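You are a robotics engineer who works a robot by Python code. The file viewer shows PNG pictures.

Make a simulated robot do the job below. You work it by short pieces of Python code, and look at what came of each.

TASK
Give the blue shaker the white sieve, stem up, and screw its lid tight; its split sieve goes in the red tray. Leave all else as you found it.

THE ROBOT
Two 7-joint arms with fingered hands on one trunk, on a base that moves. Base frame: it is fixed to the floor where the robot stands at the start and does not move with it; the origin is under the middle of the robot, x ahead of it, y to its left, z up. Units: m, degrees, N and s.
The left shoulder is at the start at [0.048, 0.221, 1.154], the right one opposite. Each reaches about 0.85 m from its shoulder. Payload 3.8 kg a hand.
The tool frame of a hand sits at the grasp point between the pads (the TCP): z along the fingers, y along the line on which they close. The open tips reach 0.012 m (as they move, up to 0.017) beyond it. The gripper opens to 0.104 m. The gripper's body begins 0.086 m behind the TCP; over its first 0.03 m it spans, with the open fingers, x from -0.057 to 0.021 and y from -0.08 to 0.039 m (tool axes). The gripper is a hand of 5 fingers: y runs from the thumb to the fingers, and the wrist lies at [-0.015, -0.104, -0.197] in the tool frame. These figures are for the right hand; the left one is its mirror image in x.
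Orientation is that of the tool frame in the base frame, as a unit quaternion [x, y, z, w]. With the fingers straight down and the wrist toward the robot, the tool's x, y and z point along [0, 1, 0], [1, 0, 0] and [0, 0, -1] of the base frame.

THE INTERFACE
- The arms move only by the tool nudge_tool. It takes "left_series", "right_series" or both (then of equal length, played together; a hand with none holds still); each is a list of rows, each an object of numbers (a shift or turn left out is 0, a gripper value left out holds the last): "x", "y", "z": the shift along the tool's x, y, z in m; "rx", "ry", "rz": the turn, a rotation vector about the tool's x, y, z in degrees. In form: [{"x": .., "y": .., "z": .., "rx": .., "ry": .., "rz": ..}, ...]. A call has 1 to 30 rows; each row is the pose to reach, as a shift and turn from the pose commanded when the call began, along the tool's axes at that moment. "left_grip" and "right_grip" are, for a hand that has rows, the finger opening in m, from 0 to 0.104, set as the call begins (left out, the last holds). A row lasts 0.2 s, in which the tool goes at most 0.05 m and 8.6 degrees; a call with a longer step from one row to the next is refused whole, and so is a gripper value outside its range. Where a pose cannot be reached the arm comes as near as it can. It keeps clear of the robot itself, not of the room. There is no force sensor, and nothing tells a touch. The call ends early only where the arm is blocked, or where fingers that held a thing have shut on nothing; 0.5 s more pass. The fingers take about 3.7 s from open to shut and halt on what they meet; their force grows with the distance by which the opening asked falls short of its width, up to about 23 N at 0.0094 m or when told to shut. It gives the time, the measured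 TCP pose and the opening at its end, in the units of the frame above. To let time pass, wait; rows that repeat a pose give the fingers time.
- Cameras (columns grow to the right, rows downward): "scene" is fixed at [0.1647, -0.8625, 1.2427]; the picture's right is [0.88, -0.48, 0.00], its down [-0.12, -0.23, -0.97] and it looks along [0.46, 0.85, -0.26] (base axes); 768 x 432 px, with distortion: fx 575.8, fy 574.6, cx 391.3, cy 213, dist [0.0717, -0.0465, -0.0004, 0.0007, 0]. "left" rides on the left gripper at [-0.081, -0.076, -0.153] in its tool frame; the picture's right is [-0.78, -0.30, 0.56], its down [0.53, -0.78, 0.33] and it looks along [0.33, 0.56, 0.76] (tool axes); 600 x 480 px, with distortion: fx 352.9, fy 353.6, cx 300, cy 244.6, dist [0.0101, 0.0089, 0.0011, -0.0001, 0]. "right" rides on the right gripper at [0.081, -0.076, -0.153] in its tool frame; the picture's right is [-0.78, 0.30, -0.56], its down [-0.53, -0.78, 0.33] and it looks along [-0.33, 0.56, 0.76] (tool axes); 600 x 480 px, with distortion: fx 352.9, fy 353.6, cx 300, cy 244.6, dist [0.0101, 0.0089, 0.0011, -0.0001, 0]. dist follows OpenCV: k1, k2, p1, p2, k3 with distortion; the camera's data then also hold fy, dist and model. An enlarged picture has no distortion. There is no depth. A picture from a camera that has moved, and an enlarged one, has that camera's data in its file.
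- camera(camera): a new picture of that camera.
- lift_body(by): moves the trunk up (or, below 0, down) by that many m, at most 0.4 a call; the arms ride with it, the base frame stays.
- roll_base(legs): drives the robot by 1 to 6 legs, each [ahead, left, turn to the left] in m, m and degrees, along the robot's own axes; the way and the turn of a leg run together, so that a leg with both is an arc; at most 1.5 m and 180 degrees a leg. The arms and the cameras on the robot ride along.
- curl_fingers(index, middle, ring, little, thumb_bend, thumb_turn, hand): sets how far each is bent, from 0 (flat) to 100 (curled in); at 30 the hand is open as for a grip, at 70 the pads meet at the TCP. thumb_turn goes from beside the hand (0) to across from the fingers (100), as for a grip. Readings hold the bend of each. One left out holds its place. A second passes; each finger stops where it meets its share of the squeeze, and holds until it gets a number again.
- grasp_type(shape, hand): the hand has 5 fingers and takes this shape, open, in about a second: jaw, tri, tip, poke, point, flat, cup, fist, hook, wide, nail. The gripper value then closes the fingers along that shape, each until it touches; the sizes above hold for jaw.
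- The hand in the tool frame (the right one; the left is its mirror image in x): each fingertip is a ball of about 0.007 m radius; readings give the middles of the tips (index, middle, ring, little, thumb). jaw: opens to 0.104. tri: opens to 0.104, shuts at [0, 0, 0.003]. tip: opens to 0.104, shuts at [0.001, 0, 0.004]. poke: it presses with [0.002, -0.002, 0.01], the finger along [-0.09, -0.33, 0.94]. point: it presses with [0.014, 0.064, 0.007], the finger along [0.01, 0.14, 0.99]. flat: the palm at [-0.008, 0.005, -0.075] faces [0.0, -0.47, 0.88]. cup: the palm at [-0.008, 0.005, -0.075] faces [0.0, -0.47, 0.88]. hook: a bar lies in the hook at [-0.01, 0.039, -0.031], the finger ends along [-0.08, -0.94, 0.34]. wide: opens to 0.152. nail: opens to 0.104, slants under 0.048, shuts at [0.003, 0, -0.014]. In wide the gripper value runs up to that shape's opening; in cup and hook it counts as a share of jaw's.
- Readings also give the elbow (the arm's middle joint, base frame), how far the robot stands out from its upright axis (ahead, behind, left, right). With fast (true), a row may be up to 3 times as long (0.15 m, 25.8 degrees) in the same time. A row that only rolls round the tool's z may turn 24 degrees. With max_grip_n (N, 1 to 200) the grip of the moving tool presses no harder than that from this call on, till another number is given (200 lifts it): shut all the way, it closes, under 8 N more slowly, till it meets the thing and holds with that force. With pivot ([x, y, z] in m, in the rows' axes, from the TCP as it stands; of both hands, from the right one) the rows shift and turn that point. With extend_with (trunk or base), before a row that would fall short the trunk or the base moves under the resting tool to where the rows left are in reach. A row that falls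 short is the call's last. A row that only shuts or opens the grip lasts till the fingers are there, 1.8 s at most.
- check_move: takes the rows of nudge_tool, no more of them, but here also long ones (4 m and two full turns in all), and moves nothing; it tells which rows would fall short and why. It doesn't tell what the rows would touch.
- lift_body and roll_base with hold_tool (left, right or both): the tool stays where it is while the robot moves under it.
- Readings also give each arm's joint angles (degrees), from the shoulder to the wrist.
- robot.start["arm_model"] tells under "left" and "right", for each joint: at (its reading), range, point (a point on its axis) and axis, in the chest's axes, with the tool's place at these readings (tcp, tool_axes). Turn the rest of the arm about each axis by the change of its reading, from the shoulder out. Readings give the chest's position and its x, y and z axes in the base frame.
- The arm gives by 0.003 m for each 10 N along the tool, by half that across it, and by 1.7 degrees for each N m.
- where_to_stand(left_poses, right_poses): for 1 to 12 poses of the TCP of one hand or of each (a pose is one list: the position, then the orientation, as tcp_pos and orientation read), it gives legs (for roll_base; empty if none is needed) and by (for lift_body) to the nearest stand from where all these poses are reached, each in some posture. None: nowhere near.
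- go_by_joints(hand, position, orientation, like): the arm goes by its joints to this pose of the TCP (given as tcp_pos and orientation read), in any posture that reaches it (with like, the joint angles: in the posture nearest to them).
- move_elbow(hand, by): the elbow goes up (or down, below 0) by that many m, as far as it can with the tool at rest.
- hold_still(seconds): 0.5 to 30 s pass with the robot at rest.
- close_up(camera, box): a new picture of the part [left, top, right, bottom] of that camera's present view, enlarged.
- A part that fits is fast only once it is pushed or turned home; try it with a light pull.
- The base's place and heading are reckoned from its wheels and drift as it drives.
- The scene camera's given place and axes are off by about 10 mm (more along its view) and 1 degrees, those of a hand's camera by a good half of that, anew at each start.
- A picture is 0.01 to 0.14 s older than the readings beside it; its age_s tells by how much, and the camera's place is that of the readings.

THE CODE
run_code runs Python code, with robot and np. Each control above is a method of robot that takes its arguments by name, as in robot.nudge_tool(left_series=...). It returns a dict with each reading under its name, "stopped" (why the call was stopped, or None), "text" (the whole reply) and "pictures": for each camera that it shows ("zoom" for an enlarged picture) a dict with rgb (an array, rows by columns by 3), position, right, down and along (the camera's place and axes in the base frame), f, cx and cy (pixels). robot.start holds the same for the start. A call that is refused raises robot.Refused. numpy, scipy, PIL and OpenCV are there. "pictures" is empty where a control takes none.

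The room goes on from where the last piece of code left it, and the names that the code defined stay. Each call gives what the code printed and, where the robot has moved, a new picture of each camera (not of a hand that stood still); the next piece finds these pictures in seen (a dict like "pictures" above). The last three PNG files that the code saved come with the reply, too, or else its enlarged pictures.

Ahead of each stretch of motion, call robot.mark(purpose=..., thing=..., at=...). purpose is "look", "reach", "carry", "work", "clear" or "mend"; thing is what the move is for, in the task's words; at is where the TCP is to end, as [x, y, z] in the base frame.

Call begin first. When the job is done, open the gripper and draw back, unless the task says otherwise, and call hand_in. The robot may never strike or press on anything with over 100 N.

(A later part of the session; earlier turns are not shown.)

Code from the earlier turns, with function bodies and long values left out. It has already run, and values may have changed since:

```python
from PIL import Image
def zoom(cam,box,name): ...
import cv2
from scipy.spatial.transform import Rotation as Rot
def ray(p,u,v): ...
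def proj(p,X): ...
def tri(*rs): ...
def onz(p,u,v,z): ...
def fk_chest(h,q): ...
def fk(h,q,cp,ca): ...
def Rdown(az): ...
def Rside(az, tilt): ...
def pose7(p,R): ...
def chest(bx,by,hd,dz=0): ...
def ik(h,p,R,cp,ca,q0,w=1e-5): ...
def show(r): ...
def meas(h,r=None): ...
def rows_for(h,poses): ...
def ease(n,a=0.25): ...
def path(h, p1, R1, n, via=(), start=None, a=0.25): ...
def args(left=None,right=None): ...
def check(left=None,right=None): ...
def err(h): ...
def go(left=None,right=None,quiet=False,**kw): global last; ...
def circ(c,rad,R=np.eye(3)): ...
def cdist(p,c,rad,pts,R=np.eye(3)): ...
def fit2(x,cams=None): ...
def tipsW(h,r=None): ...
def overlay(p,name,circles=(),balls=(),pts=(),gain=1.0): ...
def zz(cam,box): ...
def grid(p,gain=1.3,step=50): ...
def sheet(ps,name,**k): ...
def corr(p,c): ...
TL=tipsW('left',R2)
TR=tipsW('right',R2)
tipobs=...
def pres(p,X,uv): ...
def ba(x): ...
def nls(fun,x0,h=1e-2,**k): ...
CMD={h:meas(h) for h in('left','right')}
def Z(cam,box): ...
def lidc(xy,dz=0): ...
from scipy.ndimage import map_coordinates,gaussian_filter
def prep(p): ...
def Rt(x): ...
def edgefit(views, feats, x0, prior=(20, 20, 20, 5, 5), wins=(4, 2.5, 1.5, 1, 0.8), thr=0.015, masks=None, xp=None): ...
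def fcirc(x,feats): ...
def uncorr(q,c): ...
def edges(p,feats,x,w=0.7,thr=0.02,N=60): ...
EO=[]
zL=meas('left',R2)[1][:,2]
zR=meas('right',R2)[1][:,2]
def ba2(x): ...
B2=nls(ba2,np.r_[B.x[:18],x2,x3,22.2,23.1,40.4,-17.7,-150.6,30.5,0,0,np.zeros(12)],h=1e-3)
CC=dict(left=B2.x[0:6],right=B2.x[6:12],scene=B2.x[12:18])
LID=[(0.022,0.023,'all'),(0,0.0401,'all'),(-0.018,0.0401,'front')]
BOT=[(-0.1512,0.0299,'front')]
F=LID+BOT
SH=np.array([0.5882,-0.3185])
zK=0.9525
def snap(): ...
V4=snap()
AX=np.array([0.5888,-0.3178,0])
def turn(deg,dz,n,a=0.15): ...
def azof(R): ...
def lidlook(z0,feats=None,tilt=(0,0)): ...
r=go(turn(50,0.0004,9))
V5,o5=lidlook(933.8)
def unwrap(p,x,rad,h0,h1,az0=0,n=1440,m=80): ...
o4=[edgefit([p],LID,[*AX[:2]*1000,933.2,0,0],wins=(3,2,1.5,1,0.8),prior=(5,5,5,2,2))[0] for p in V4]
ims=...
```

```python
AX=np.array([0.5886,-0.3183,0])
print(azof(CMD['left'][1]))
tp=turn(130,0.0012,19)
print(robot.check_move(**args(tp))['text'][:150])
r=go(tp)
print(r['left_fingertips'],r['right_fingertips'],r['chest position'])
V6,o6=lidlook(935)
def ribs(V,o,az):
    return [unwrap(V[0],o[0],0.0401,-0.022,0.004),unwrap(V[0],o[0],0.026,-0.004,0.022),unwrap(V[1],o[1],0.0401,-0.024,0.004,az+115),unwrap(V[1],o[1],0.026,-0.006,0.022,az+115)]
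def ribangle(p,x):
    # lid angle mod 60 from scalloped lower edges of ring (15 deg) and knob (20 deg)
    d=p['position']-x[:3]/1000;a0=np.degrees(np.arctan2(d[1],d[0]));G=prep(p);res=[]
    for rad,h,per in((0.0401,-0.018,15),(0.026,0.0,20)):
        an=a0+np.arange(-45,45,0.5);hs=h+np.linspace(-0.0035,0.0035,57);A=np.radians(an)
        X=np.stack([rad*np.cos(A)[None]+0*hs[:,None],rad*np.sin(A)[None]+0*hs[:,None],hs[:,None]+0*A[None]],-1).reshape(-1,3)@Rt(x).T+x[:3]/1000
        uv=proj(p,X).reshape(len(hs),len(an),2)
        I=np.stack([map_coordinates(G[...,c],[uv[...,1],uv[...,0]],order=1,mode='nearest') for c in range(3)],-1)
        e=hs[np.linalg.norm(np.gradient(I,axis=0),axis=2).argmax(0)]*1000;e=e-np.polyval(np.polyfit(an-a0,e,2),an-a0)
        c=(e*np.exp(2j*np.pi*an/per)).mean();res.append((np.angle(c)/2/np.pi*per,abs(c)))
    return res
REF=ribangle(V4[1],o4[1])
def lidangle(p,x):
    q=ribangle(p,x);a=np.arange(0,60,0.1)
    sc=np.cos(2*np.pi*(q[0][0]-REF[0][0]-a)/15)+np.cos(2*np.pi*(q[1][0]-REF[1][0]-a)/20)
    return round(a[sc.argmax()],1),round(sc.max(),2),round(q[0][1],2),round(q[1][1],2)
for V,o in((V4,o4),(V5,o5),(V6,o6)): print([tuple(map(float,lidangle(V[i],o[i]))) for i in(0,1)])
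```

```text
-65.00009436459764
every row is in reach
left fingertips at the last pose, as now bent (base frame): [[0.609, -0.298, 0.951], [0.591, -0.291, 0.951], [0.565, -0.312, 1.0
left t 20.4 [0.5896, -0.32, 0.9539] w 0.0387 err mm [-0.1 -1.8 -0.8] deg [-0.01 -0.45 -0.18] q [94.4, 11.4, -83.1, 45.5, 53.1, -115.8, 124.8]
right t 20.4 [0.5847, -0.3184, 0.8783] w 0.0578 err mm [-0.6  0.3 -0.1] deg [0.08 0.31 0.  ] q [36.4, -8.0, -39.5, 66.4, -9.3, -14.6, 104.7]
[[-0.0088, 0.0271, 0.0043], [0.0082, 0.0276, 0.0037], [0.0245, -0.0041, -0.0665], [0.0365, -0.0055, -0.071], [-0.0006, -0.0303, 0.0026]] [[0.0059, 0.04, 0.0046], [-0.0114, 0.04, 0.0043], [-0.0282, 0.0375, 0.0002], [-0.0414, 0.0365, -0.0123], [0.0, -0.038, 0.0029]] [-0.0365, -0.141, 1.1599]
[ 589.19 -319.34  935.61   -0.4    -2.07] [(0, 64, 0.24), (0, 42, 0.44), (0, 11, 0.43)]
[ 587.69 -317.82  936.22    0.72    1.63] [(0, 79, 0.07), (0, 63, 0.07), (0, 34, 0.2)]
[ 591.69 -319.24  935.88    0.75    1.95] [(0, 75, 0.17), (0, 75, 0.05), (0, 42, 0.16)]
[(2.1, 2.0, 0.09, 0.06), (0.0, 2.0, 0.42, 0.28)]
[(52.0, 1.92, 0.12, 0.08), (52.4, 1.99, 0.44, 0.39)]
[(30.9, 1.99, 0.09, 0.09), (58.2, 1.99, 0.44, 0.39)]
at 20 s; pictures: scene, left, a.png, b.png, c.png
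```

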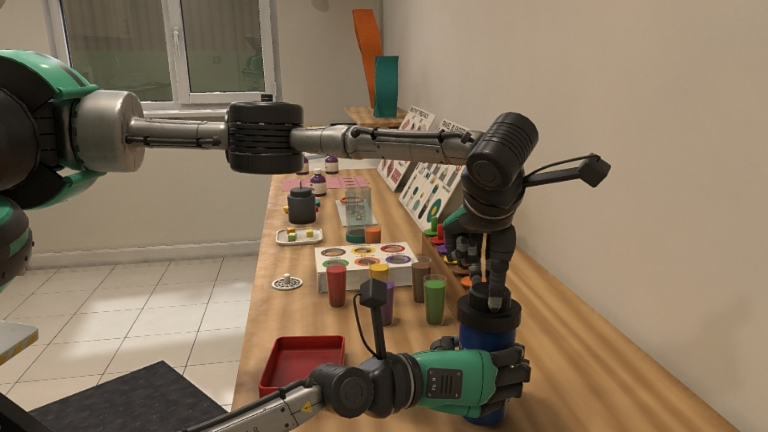

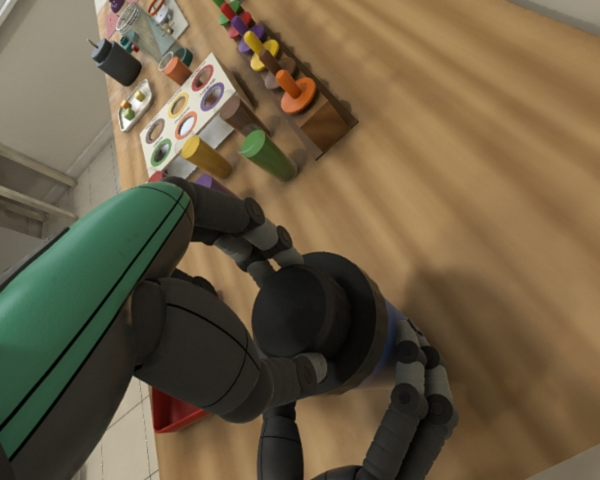

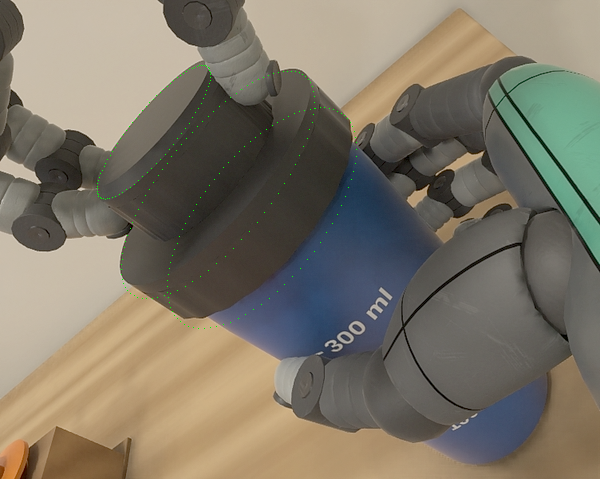

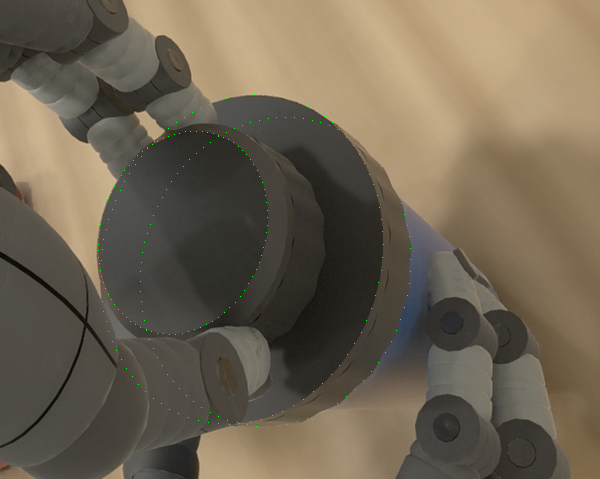

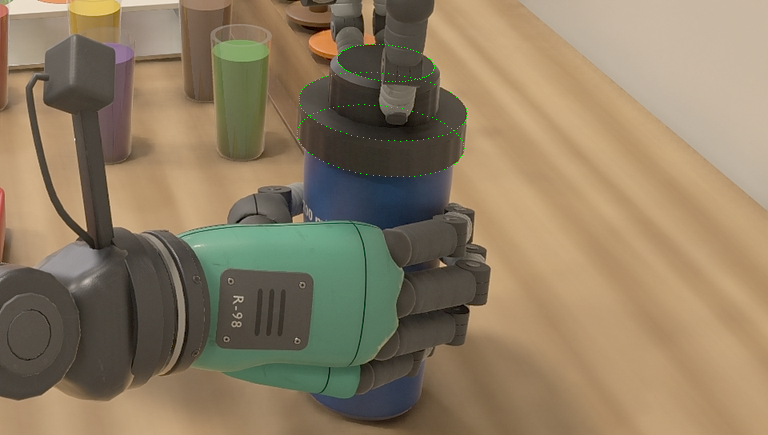

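```python
STG=[B2.x[18:23].copy(),B2.x[23:28].copy()]
def addstage(V,inits,cams=('right','left','scene')):
    k=len(STG);xs=[]
    for cam,p,x0 in zip(cams,V,inits):
        xx,st=edgefit([p],LID,x0,wins=(2,1.5,1,0.8),prior=(5,5,5,2,2));print(k,cam,xx.round(2),st);xs.append(xx)
        EO.append((cam,uncorr(p,CC[cam]),k,edges(p,LID,xx)))
    STG.append(np.mean(xs,0))
RAW={n:[uncorr(p,CC[c]) for p,c in zip(V,('right','left','scene'))] for n,V in dict(V4=V4,V5=V5,V6=V6).items()}
addstage(V4,o4);addstage(V5,o5);addstage(V6,[o6[2],o6[1],o6[2]])
def runba():
    K=len(STG)
    def fun(x):
        C=dict(left=x[0:6],right=x[6:12],scene=x[12:18]);d=x[18:24]/1000;to=x[24:26]/1000;P=x[26:26+5*K].reshape(K,5);nz=x[26+5*K:].reshape(K,2,3);o=[]
        FF=[(d[0],d[1]),(0,d[2]),(d[3],d[2]),(d[4],d[5])]
        def N(cam,k): return np.zeros(3) if cam=='scene' else nz[k,int(cam=='left')]/1000
        def cam_(cam,p,k):
            q=corr(p,C[cam]);q['position']=q['position']+N(cam,k);return q
        for (cam,p,X,uv,sg),(isl,th) in zip(tipobs,tipk):
            o.append(pres(cam_(cam,p,0),X+(zL if isl else zR)*to[int(th)]+N('left' if isl else 'right',0),uv)/sg)
        for cam,p,k,E in EO:
            q=cam_(cam,p,k);R=Rt(P[k])
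            for fi,U,pt,n,sc in E:o.append(((proj(q,(U*FF[fi][1]+[0,0,FF[fi][0]])@R.T+P[k][:3]/1000)-pt)*n).sum(1)*sc/0.7)
        o+=[x[0:6]/[4,4,4,.5,.5,.5],x[6:12]/[4,4,4,.5,.5,.5],x[12:18]/[10,10,15,1,1,1],P[0,3:]/0.1,x[24:26]/3,nz.ravel()/0.5,[(P[0,2]-P[1,2])/0.3]]
        return np.concatenate(o)
    b=nls(fun,np.r_[CC['left'],CC['right'],CC['scene'],B2.x[28:36],np.ravel(STG),np.zeros(6*K)],h=1e-3)
    print(b.x[:18].reshape(3,6).round(2),b.x[18:26].round(2),b.x[26:26+5*K].reshape(K,5).round(2),b.x[26+5*K:].reshape(K,6).round(2),np.sqrt((b.fun**2).mean()),sep='\n')
    return b
tipk=[(any(np.allclose(o[2],t) for t in TL),np.allclose(o[2],TL[4]) or np.allclose(o[2],TR[4])) for o in tipobs]
B3=runba()
```

```text
2 right [ 588.61 -317.59  932.77   -0.11    0.33] [(0, 74, 0.07), (0, 73, 0.02), (0, 38, 0.16)]
2 left [ 589.34 -318.11  933.15   -0.04    0.45] [(0, 85, 0.03), (0, 57, 0.02), (0, 34, 0.18)]
2 scene [ 588.75 -317.64  933.34    0.03    0.36] [(0, 54, 0.17), (0, 73, 0.03), (0, 42, 0.1)]
3 right [ 588.38 -320.01  933.3     1.11   -0.68] [(0, 86, 0.07), (0, 69, 0.04), (0, 36, 0.15)]
3 left [ 587.84 -319.1   934.59    1.17   -0.61] [(0, 73, 0.02), (0, 67, 0.08), (0, 35, 0.18)]
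3 scene [ 588.23 -319.39  933.99    1.28   -0.61] [(0, 81, 0.07), (0, 68, 0.06), (0, 41, 0.05)]
4 right [ 592.18 -320.27  936.25    0.67    1.84] [(0, 80, 0.04), (0, 62, 0.04), (0, 38, 0.15)]
4 left [ 587.65 -317.83  936.32    0.82    1.93] [(0, 80, 0.04), (0, 62, 0.06), (0, 33, 0.15)]
4 scene [ 591.65 -319.25  935.9     0.81    2.07] [(0, 75, 0.18), (0, 71, 0.03), (0, 43, 0.06)]
[[ 4.91  0.2  -0.7   0.08 -0.01  0.23]
 [-2.58  3.2  -5.75 -0.45 -0.59  0.28]
 [ 0.77 -1.7   5.65 -0.2  -0.78  0.51]]
[  21.99   22.97   40.07  -17.95 -151.27   29.85    1.45    1.8 ]
[[ 586.54 -316.86  933.76   -0.01   -0.03]
 [ 587.51 -318.06  933.89    0.33   -0.02]
 [ 587.71 -317.12  933.7    -0.08    0.31]
 [ 586.78 -319.41  934.64    1.16   -0.66]
 [ 589.97 -319.53  936.72    0.73    2.02]]
[[-0.54 -0.12 -0.39  0.76  0.29  0.73]
 [ 0.21 -0.06  0.43 -0.64 -0.1  -0.89]
 [ 0.3  -0.03  0.3  -0.49  0.3   0.01]
 [-0.16  0.15  0.61  0.07  0.17 -0.25]
 [-0.62  0.26 -0.22  1.11 -0.88 -0.33]]
0.3457811558527184
at 20 s; pictures: none, as the robot has not moved
```

```python
CC=dict(left=B3.x[0:6],right=B3.x[6:12],scene=B3.x[12:18])
STG=list(B3.x[26:26+25].reshape(5,5))
robot.mark(purpose='work',thing='lid of the blue shaker',at=[0.5875,-0.318,0.956])
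p,R=CMD['left'];p=p+[-0.0024,0.0006,0.0008]
r=go([(p,R)])
r=go([(p,R)],left_grip=0.072,quiet=True)
AX=np.r_[p[:2],0]
r=go(turn(-180,0,14,a=0.25))
V7,o7=lidlook(936.5,F)
print(lidangle(V7[1],o7[1]))
```

```text
left t 20.8 [0.5867, -0.3194, 0.9542] w 0.0397 err mm [-0.6 -1.8 -1.3] deg [ 0.28 -0.17 -0.07] q [95.9, 11.6, -86.4, 46.1, 56.8, -115.4, 125.7]
right t 20.8 [0.5844, -0.3187, 0.8781] w 0.0577 err mm [-0.9  0.  -0.3] deg [ 0.05  0.38 -0.03] q [36.4, -7.9, -39.6, 66.8, -9.2, -14.9, 104.7]
left t 25.8 [0.5873, -0.3194, 0.9553] w 0.0741 err mm [ 0.  -1.8 -0.2] deg [-0.31  0.05 -0.41] q [89.7, 34.4, -73.4, 51.1, 111.8, -80.2, -68.0]
right t 25.8 [0.5846, -0.3192, 0.8792] w 0.0571 err mm [-0.7 -0.5  0.8] deg [-0.18  0.05  0.04] q [36.1, -8.3, -39.2, 66.2, -10.0, -14.1, 104.6]
[ 586.98 -318.57  936.96    0.86   -0.01] [(0, 86, 0.06), (0, 71, 0.1), (0, 38, 0.14), (0, 24, 0.11)]
[ 587.2  -319.    936.21    1.12   -0.26] [(0, 86, 0.03), (0, 62, 0.06), (0, 33, 0.24), (0, 31, 0.04)]
[ 586.48 -319.9   936.47    0.57    0.1 ] [(0, 57, 0.15), (0, 71, 0.09), (0, 43, 0.18), (0, 21, 0.2)]
(np.float64(1.6), np.float64(2.0), np.float64(0.36), np.float64(0.34))
at 26 s; pictures: scene, left, a.png, b.png, c.png
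```

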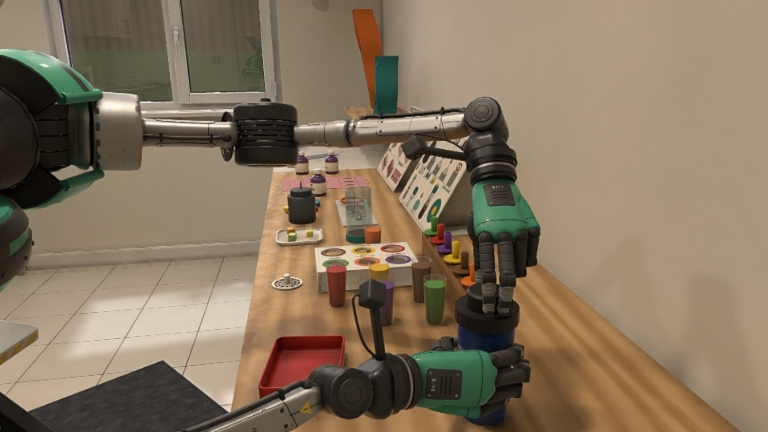

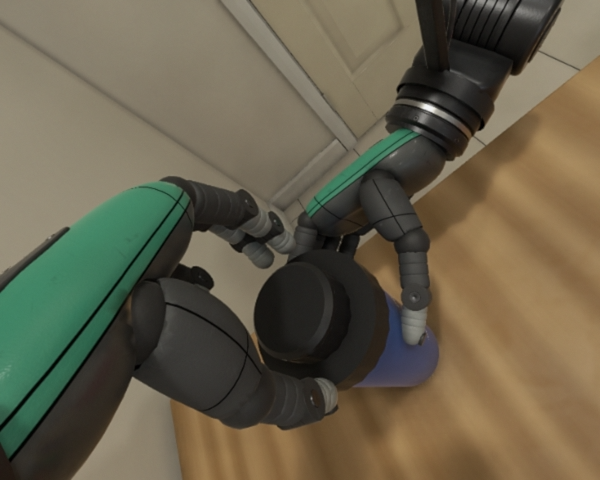

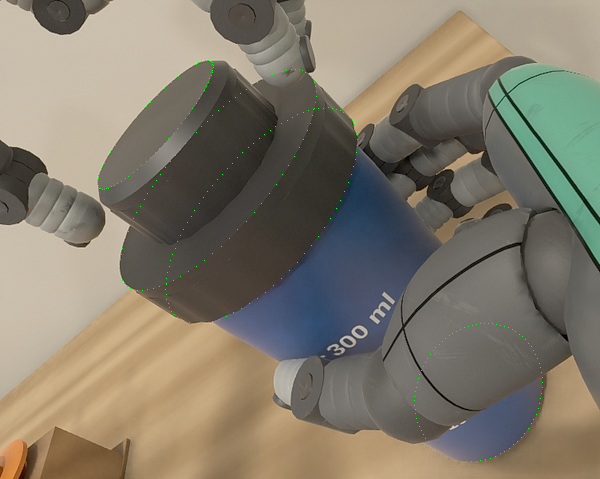

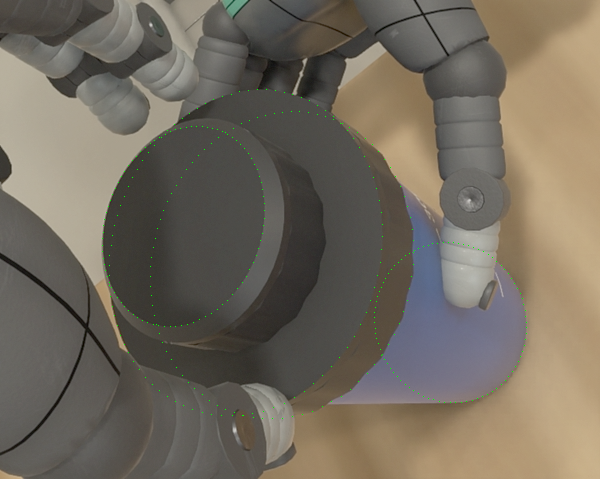

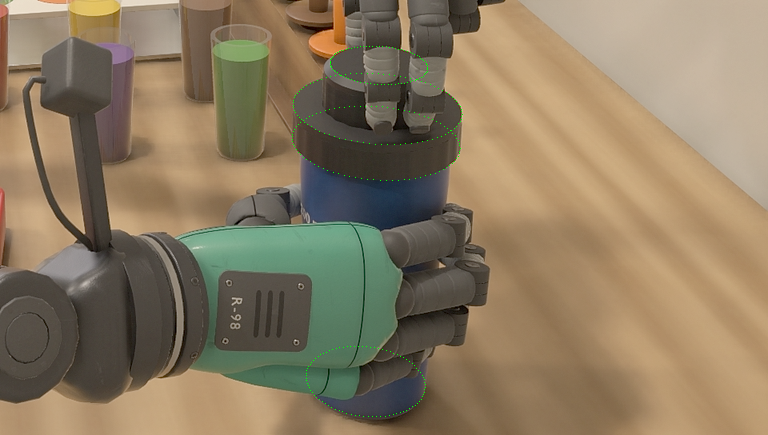

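```python
CMD['left']=(CMD['left'][0]+[0,-0.0015,-0.0003],CMD['left'][1])
p=np.array([0.587,-0.3188,0.9555]);R=CMD['left'][1]
r=go([(p,R)]*5,left_grip=0.036,quiet=True);print(r['left_width'],r['left_fingertips'])
AX=np.array([0.5872,-0.3184,0])
r=go(turn(178,0.003,25))
print(r['left_fingertips'],r['right_fingertips'])
V8,o8=lidlook(939)
print(lidangle(V8[1],o8[1]))
```

```text
0.0423 [[-0.0087, 0.028, 0.0043], [0.0095, 0.0277, 0.0045], [0.0251, -0.0046, -0.0652], [0.037, -0.0064, -0.0703], [-0.0001, -0.0315, 0.0037]]
left t 34.0 [0.5872, -0.3173, 0.9565] w 0.0419 err mm [-0.2  0.7 -2. ] deg [ 0.17 -0.14 -0.29] q [96.5, 13.2, -87.5, 49.1, 57.8, -114.9, 125.1]
right t 34.0 [0.5839, -0.3194, 0.8797] w 0.0573 err mm [-1.4 -0.7  1.3] deg [-0.09  0.08  0.11] q [36.3, -8.1, -39.4, 66.5, -9.6, -14.4, 104.6]
[[-0.0087, 0.028, 0.0043], [0.0095, 0.0277, 0.0045], [0.0251, -0.0046, -0.0652], [0.037, -0.0064, -0.0703], [-0.0011, -0.0317, 0.0029]] [[0.0061, 0.0392, 0.0041], [-0.0114, 0.0385, 0.0045], [-0.0274, 0.0365, 0.0001], [-0.0414, 0.0365, -0.0123], [-0.0005, -0.0395, 0.0032]]
[ 587.48 -318.55  939.01    0.37   -0.05] [(0, 80, 0.07), (0, 66, 0.08), (0, 36, 0.13)]
[ 585.76 -319.14  938.37    0.36   -0.16] [(0, 82, 0.07), (0, 60, 0.09), (0, 33, 0.2)]
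[ 587.36 -317.93  938.37    0.37   -0.05] [(0, 79, 0.15), (0, 72, 0.1), (0, 42, 0.04)]
(np.float64(58.9), np.float64(2.0), np.float64(0.42), np.float64(0.33))
at 34 s; pictures: scene, left, a.png, b.png, c.png
```

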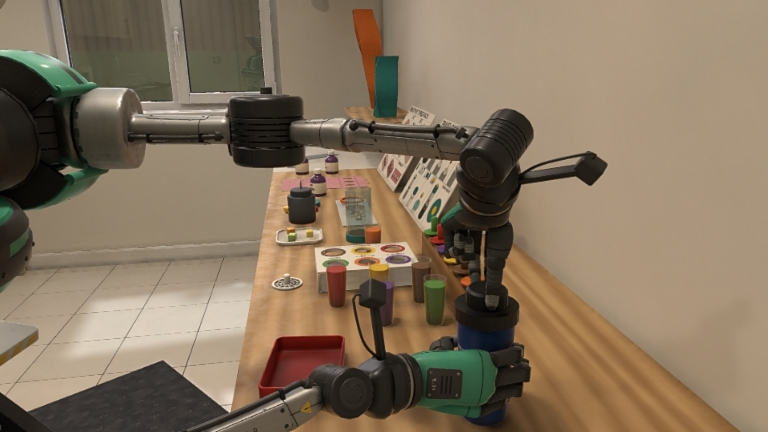

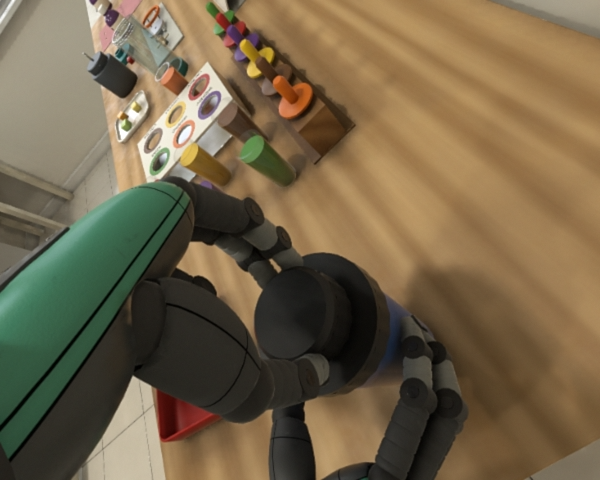

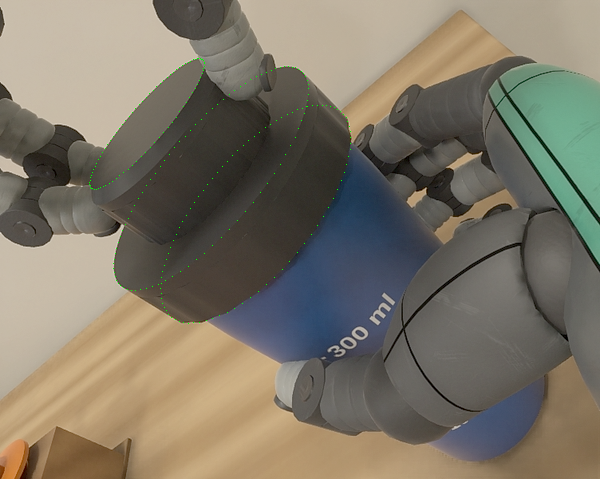

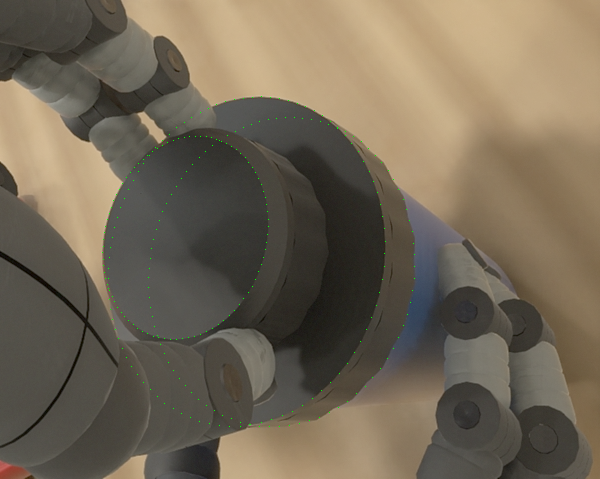

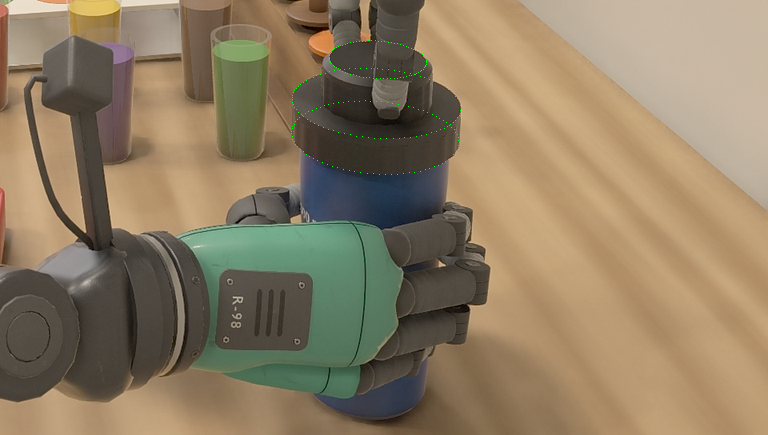

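```python
p,R=CMD['left']
r=go([(p+[0,0,0.002],R),(p+[0,0,0.004],R)])
V9,o9=lidlook(942)
def textshift(A,Bp):
    a=cv2.cvtColor(A['rgb'],cv2.COLOR_RGB2GRAY);b=cv2.cvtColor(Bp['rgb'],cv2.COLOR_RGB2GRAY)
    t=a[295:345,335:385];m=cv2.matchTemplate(b[255:385,295:425],t,cv2.TM_CCOEFF_NORMED);_,mx,_,l=cv2.minMaxLoc(m);return (l[0]-40,l[1]-40,round(mx,2))
print(textshift(V8[0],V9[0]))
for V in (V4,V8,V9): print(edgefit([V[2]],BOT,[587,-318,934,0,0],prior=(3,0.01,5,.01,.01))[0].round(2))
```

```text
left t 34.8 [0.5871, -0.3169, 0.961] w 0.0419 err mm [-0.3  1.1 -1.5] deg [ 0.17 -0.14 -0.41] q [96.8, 13.1, -87.4, 48.8, 57.7, -115.0, 124.7]
right t 34.8 [0.5843, -0.319, 0.882] w 0.0575 err mm [-1.  -0.3  3.6] deg [-0.04 -0.07  0.11] q [36.3, -8.1, -39.3, 66.7, -9.6, -14.4, 104.7]
[ 588.7  -319.12  942.04    0.48    0.05] [(0, 81, 0.05), (0, 63, 0.06), (0, 38, 0.15)]
[ 587.48 -319.28  940.62    0.67    0.14] [(0, 82, 0.1), (0, 60, 0.08), (0, 33, 0.19)]
[ 587.81 -317.99  941.11    0.6     0.15] [(0, 74, 0.17), (0, 68, 0.05), (0, 42, 0.05)]
(-2, -1, 0.97)
[ 587.72 -318.    933.84   -0.     -0.  ]
[ 586.16 -318.    934.53    0.      0.  ]
[ 585.79 -318.    937.56    0.      0.  ]
at 35 s; pictures: scene, left, a.png, b.png, c.png
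```

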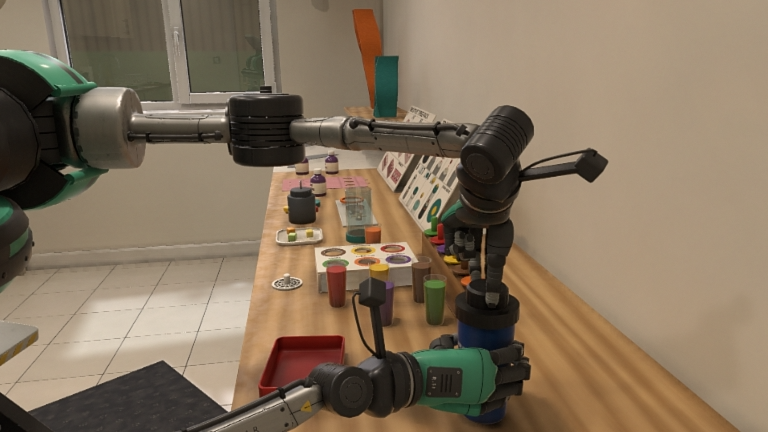

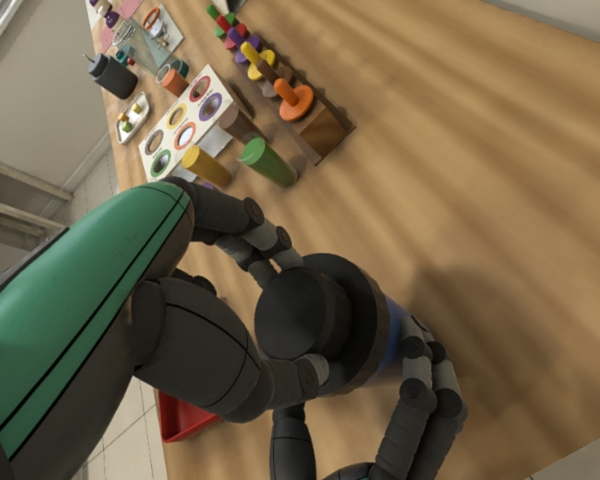

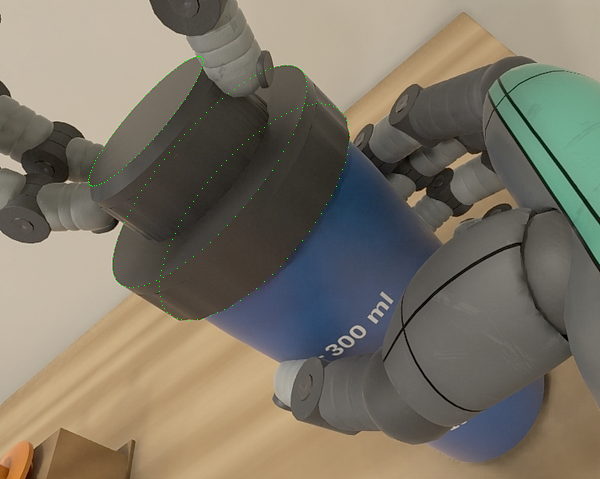

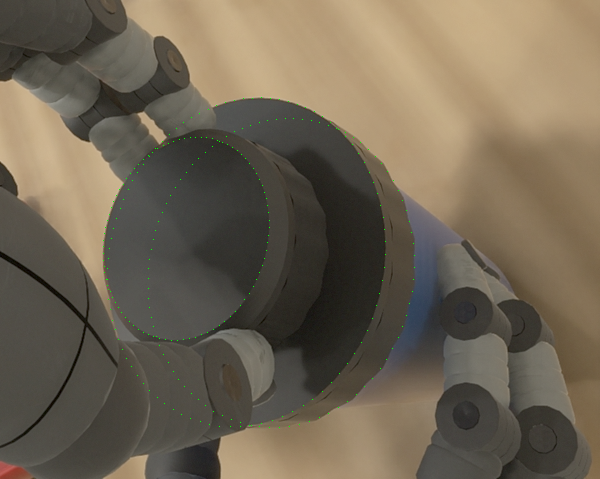

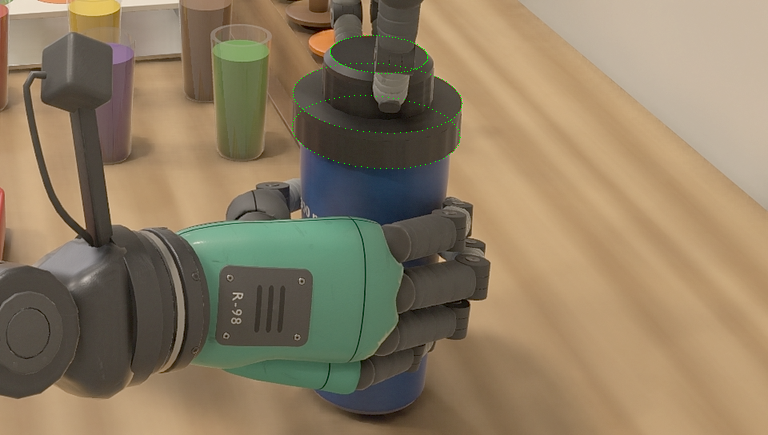

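```python
p,R=CMD['left'];p=np.array([0.5872,-0.3184,0.9575])
r=go([(p,R)],quiet=True)
r=go([(p,R)],left_grip=0.070,quiet=True)
AX=np.r_[p[:2],0]
r=go(turn(-183,0,14,a=0.25))
p,R=CMD['left']
r=go([(p,R)],left_grip=0.036,quiet=True);print(r['left_width'],r['left_fingertips'])
assert 0.036<r['left_width']<0.052
r=go(turn(184,0.0045,26))
print(r['left_fingertips'],r['right_fingertips'])
V10,o10=lidlook(942)
print(lidangle(V10[1],o10[1]))
print(edgefit([V10[2]],BOT,[587,-318,934,0,0],prior=(3,0.01,5,.01,.01))[0].round(2))
```

```text
left t 40.3 [0.5859, -0.3182, 0.959] w 0.0719 err mm [-1.3  0.2  1.5] deg [-0.06  0.11 -0.38] q [91.2, 31.9, -74.2, 46.5, 113.3, -84.3, -73.8]
right t 40.3 [0.5847, -0.318, 0.8792] w 0.0573 err mm [-0.6  0.7  0.8] deg [-0.11  0.07 -0.04] q [36.2, -8.2, -39.2, 66.6, -9.9, -14.5, 104.6]
0.0408 [[-0.0086, 0.0275, 0.0039], [0.0097, 0.0296, 0.0041], [0.0243, -0.0073, -0.0606], [0.0357, -0.0063, -0.0666], [-0.0001, -0.0308, 0.003]]
left t 47.5 [0.5871, -0.3176, 0.9618] w 0.042 err mm [-0.1  0.8 -0.2] deg [ 0.03 -0.23 -0.24] q [97.9, 13.1, -89.6, 48.6, 60.4, -114.7, 126.2]
right t 47.5 [0.5847, -0.3177, 0.8794] w 0.0572 err mm [-0.6  1.   1. ] deg [-0.11  0.07 -0.04] q [36.2, -8.2, -39.2, 66.5, -9.9, -14.4, 104.6]
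[[-0.0086, 0.0275, 0.0039], [0.0091, 0.0286, 0.0034], [0.0247, -0.0033, -0.0657], [0.0369, -0.0053, -0.0712], [-0.0005, -0.0319, 0.0028]] [[0.0061, 0.0392, 0.0041], [-0.0114, 0.0385, 0.0045], [-0.0274, 0.0365, 0.0001], [-0.0414, 0.0365, -0.0123], [-0.0007, -0.0388, 0.0039]]
[ 586.74 -318.41  942.79   -1.     -1.59] [(0, 88, 0.06), (0, 69, 0.08), (0, 35, 0.19)]
[ 585.69 -317.84  942.54   -0.75   -1.34] [(0, 79, 0.14), (0, 59, 0.07), (0, 35, 0.17)]
[ 586.79 -317.63  941.64   -1.01   -1.45] [(0, 72, 0.14), (0, 74, 0.09), (0, 41, 0.19)]
(np.float64(3.2), np.float64(1.99), np.float64(0.37), np.float64(0.23))
[ 585.82 -318.    934.44    0.      0.  ]
at 47 s; pictures: scene, a.png, b.png, c.png
```

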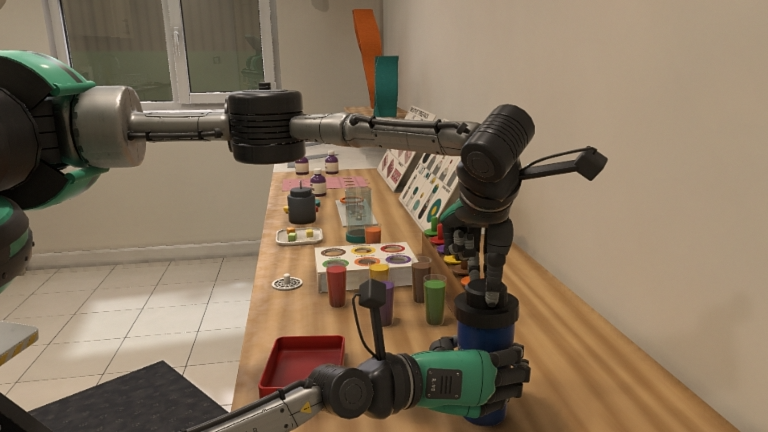

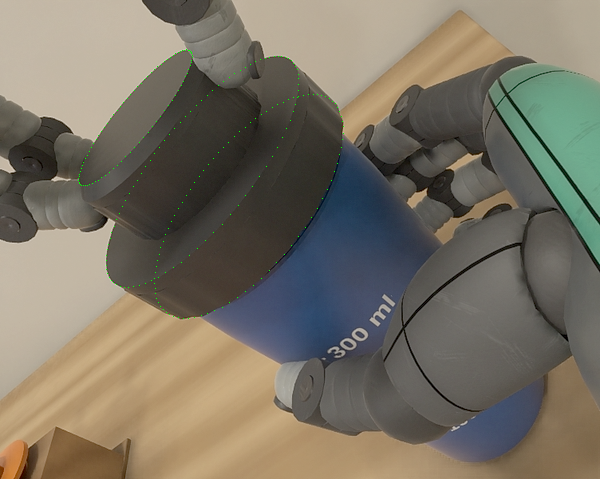

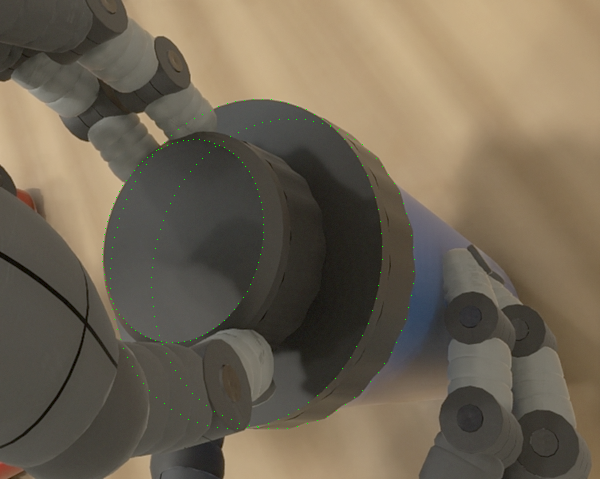

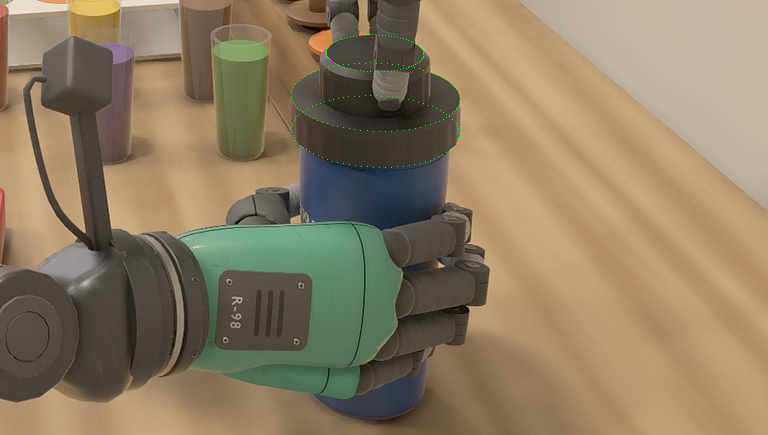

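```python
p,R=CMD['left']
print(robot.check_move(**args(path('left',p+[0,0,0.05],R,5)))['text'][:200])
robot.mark(purpose='carry',thing='lid of the blue shaker',at=[0.61,-0.17,0.82])
r=go([(p+[0,0,0.005],R)])
if r['right_tcp_pos'][2]<0.881:
    r=go(path('left',p+[0,0,0.052],Rot.from_euler('z',-8,degrees=True).as_matrix()@R,5))
a11=Z('right',[20,60,400,400]);c11=Z('scene',[420,235,560,365]);b11=Z('left',[220,210,460,420])
for q,n in((a11,'a'),(b11,'b'),(c11,'c')):overlay(q,n+'.png',gain=1.4)
```

```text
every row is in reach
left fingertips at the last pose, as now bent (base frame): [[0.607, -0.297, 1.009], [0.591, -0.289, 1.009], [0.562, -0.311, 1.078], [0.551, -0.307, 1.083], [0.572, -0.347, 1.009
left t 48.1 [0.588, -0.3171, 0.9678] w 0.042 err mm [0.8 1.3 0.8] deg [ 0.01 -0.34 -0.35] q [98.4, 12.8, -89.4, 48.1, 60.4, -115.0, 125.6]
right t 48.1 [0.5846, -0.3179, 0.8794] w 0.0572 err mm [-0.7  0.8  1. ] deg [-0.11  0.07 -0.04] q [36.2, -8.2, -39.2, 66.5, -9.9, -14.4, 104.6]
left t 49.5 [0.5871, -0.317, 1.0159] w 0.042 err mm [-0.1  1.4  1.9] deg [-0.05 -0.07 -0.19] q [103.9, 16.0, -90.9, 54.3, 62.4, -115.4, 119.2]
right t 49.5 [0.5847, -0.3178, 0.8794] w 0.0572 err mm [-0.6  0.9  1. ] deg [-0.11  0.07 -0.04] q [36.2, -8.2, -39.2, 66.5, -9.9, -14.4, 104.6]
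at 50 s; pictures: scene, left, a.png, b.png, c.png
```

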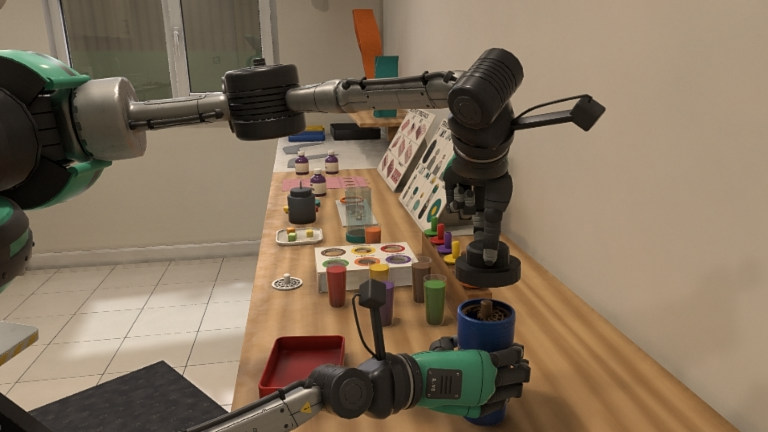

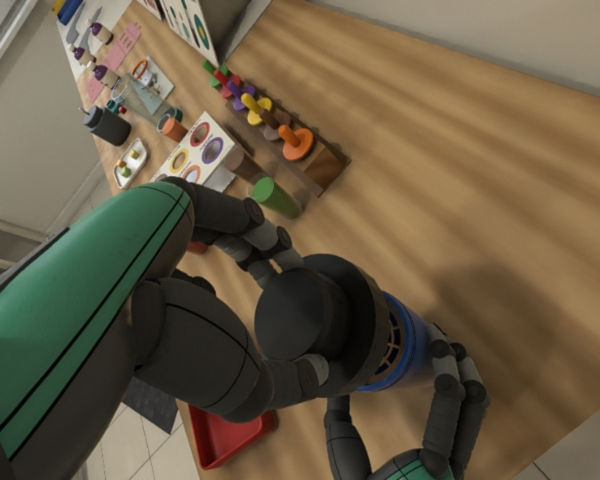

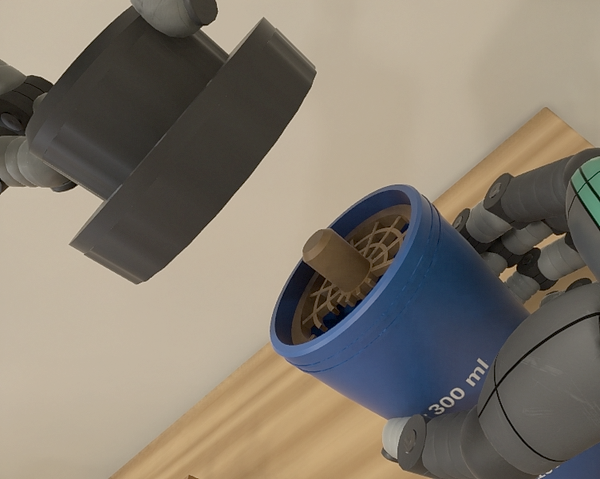

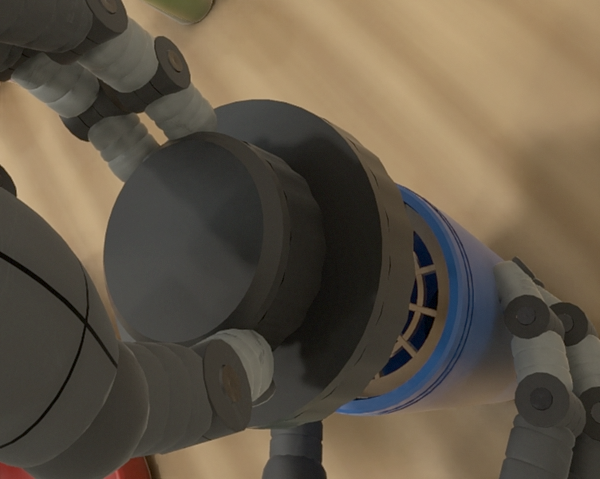

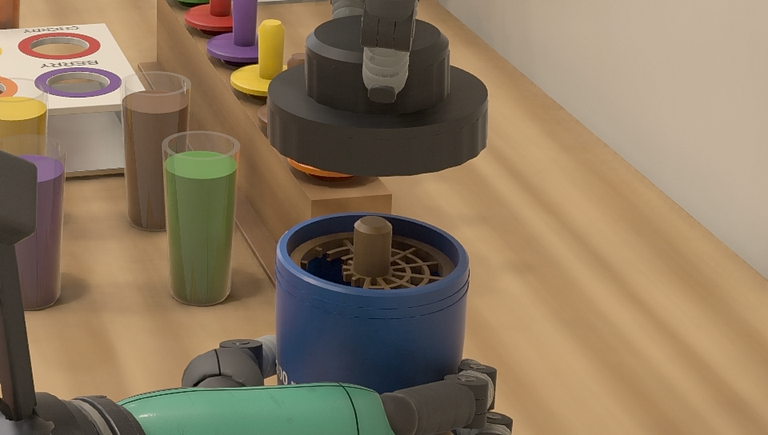

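```python
CMD['left']=(CMD['left'][0]+[0,0.001,0.0005],CMD['left'][1])
LP=np.array([0.595,-0.172,0.8185])
Lp=path('left',LP,Rdown(-30),16,via=[[0.592,-0.18,1.03],[0.595,-0.172,0.99],[0.595,-0.172,0.90]],a=0.3)
print(np.array([q[0] for q in Lp]))
print(robot.check_move(**args(Lp))['text'][:100])
robot.mark(purpose='carry',thing='lid of the blue shaker',at=[float(v) for v in LP])
r=go(Lp)
b12=Z('left',[200,190,480,440]);c12=Z('scene',[370,290,490,400])
for q,n in((b12,'b'),(c12,'c')):
    xx,st=edgefit([q],LID,[595,-172,799,0,0],wins=(4,3,2,1.5,1,0.8),prior=(5,5,5,2,2));print(xx.round(2),st)
    overlay(q,n+'.png',fcirc(xx,LID),gain=1.5)
```

```text
[[ 0.5874 -0.3112  1.0152]
 [ 0.5878 -0.3     1.0162]
 [ 0.5884 -0.2836  1.0172]
 [ 0.5893 -0.2622  1.0172]
 [ 0.5904 -0.2379  1.0145]
 [ 0.5916 -0.2148  1.0068]
 [ 0.5928 -0.1959  0.9917]
 [ 0.5937 -0.1839  0.9705]
 [ 0.5943 -0.1776  0.9469]
 [ 0.5946 -0.1744  0.9227]
 [ 0.5948 -0.1729  0.8983]
 [ 0.5949 -0.1722  0.8739]
 [ 0.595  -0.172   0.8524]
 [ 0.595  -0.172   0.836 ]
 [ 0.595  -0.172   0.8247]
 [ 0.595  -0.172   0.8185]]
every row is in reach
left fingertips at the last pose, as now bent (base frame): [[0.615, -0.194, 0
left t 53.3 [0.5954, -0.1719, 0.8193] w 0.0424 err mm [0.4 0.1 0.8] deg [-0.11  0.2   0.1 ] q [95.8, 68.4, -110.4, 101.9, 51.5, -42.9, 57.8]
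right t 53.3 [0.5846, -0.3178, 0.8795] w 0.0572 err mm [-0.7  0.9  1.1] deg [-0.11  0.07 -0.04] q [36.2, -8.2, -39.2, 66.5, -9.9, -14.4, 104.6]
[ 593.65 -171.13  799.35    0.02   -0.8 ] [(0, 56, 0.12), (0, 43, 0.23), (0, 31, 0.17)]
[ 592.79 -171.84  798.96    1.05   -1.57] [(0, 57, 0.21), (0, 25, 0.24), (0, 5, 0.6)]
at 53 s; pictures: scene, left, b.png, c.png
```

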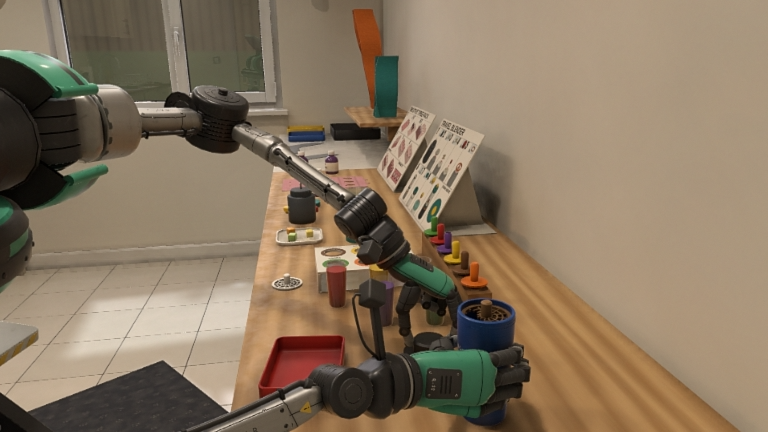

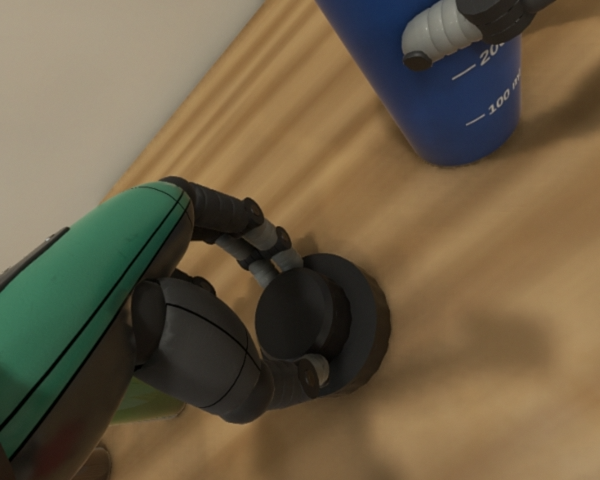

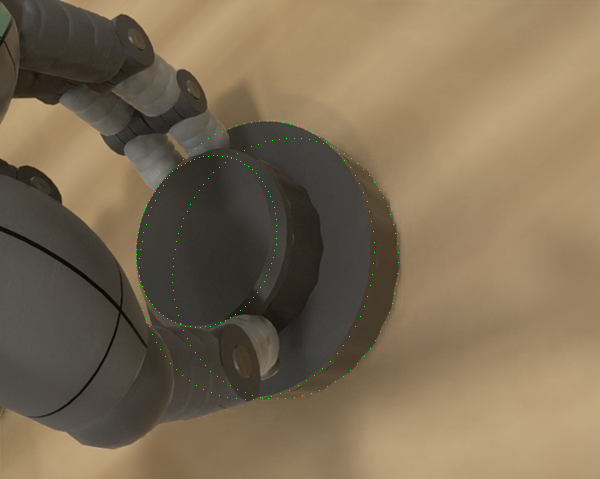

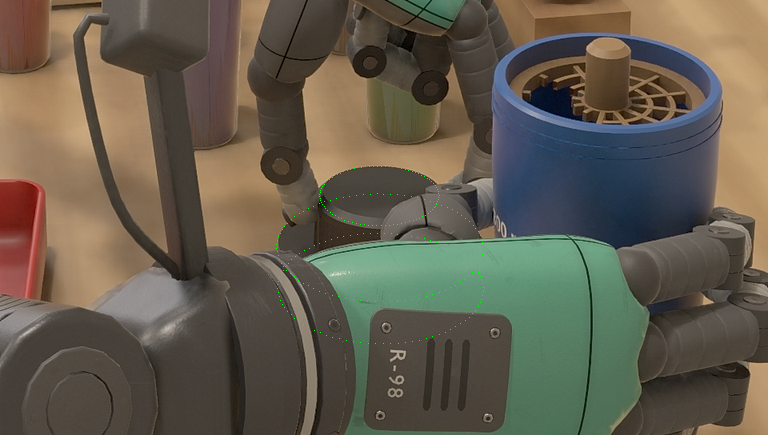

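```python
a13=Z('right',[175,175,325,335]);c13=Z('scene',[445,285,530,340])
Image.fromarray(grid(a13,1.6)).save('a.png');Image.fromarray(grid(c13,1.6)).save('b.png')
```

```text
at 53 s; pictures: a.png, b.png
```

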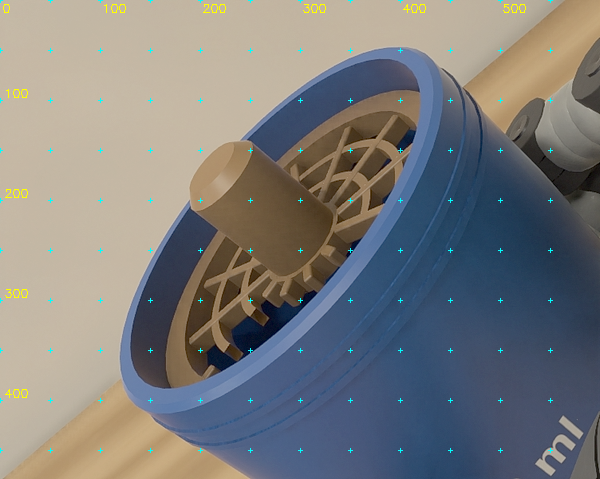

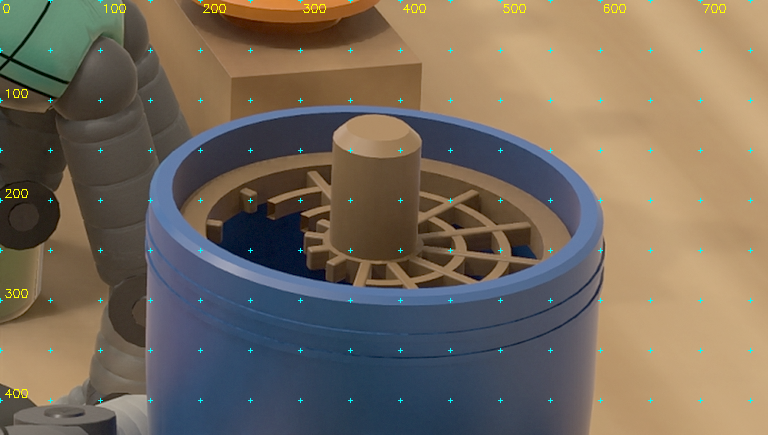

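```python
ob={'ri':[(a13,[(132,350),(140,305),(165,250),(260,132),(310,88),(355,64),(390,58),(414,72),(420,100),(410,150),(380,210),(340,265),(290,320),(240,360),(195,383),(160,387),(138,373)]),
 (c13,[(173,188),(185,155),(230,127),(290,114),(450,125),(510,147),(560,180),(581,218),(565,252),(510,280),(440,289),(350,286),(270,266),(205,232)])],
 'st':[(a13,[(194,184),(203,163),(220,147),(233,142),(236,150),(225,171),(208,186),(198,189)]),(c13,[(346,128),(358,117),(378,114),(398,119),(408,130),(397,141),(376,144),(356,139)])],
 'sc':[(a13,[(202,212),(222,196),(242,170),(251,148)]),(c13,[(333,140),(350,153),(377,157),(405,153),(421,142)])],
 'sb':[(a13,[(283,277),(305,266),(326,241),(335,217)]),(c13,[(331,240),(345,254),(375,261),(402,257),(417,246)])],
 'so':[(a13,[(166,365),(172,325),(190,285),(213,246),(290,150),(335,112),(375,93),(405,90)]),(c13,[(183,207),(205,182),(250,162),(310,152),(440,163),(500,183),(545,207),(570,236)])]}
def f13(x):
    x=x/1000;M=dict(ri=([x[0],x[1],x[2]],x[3]),st=([x[4],x[5],x[6]],x[7]),sc=([x[4],x[5],x[8]],x[9]),sb=([x[4],x[5],x[10]],x[9]),so=([x[4],x[5],x[11]],x[12]))
    R=Rot.from_rotvec(np.radians([x[13]*1000,x[14]*1000,0])).as_matrix()
    return np.concatenate([cdist(p,*M[k],pts,R) for k in ob for p,pts in ob[k]])
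b=nls(f13,[587,-318,930,33,587,-318,942,5,940,7,923,923,32,0,0],h=0.02);print(b.x.round(2),np.sqrt((b.fun**2).mean()))
print(tri(ray(a13,214.5,165.5),ray(c13,377,129)))
zw=Z('scene',[250,255,330,310]);Image.fromarray(grid(zw,1.0)).save('a.png')
```

```text
[ 586.83 -318.98  930.45   32.46  586.31 -319.28  942.49    5.03  940.93
    7.19  923.01  924.41   31.03    0.94    0.88] 0.39615099554152844
(array([ 0.5862, -0.3193,  0.9425]), [0.0004, 0.0004])
at 53 s; pictures: a.png
```

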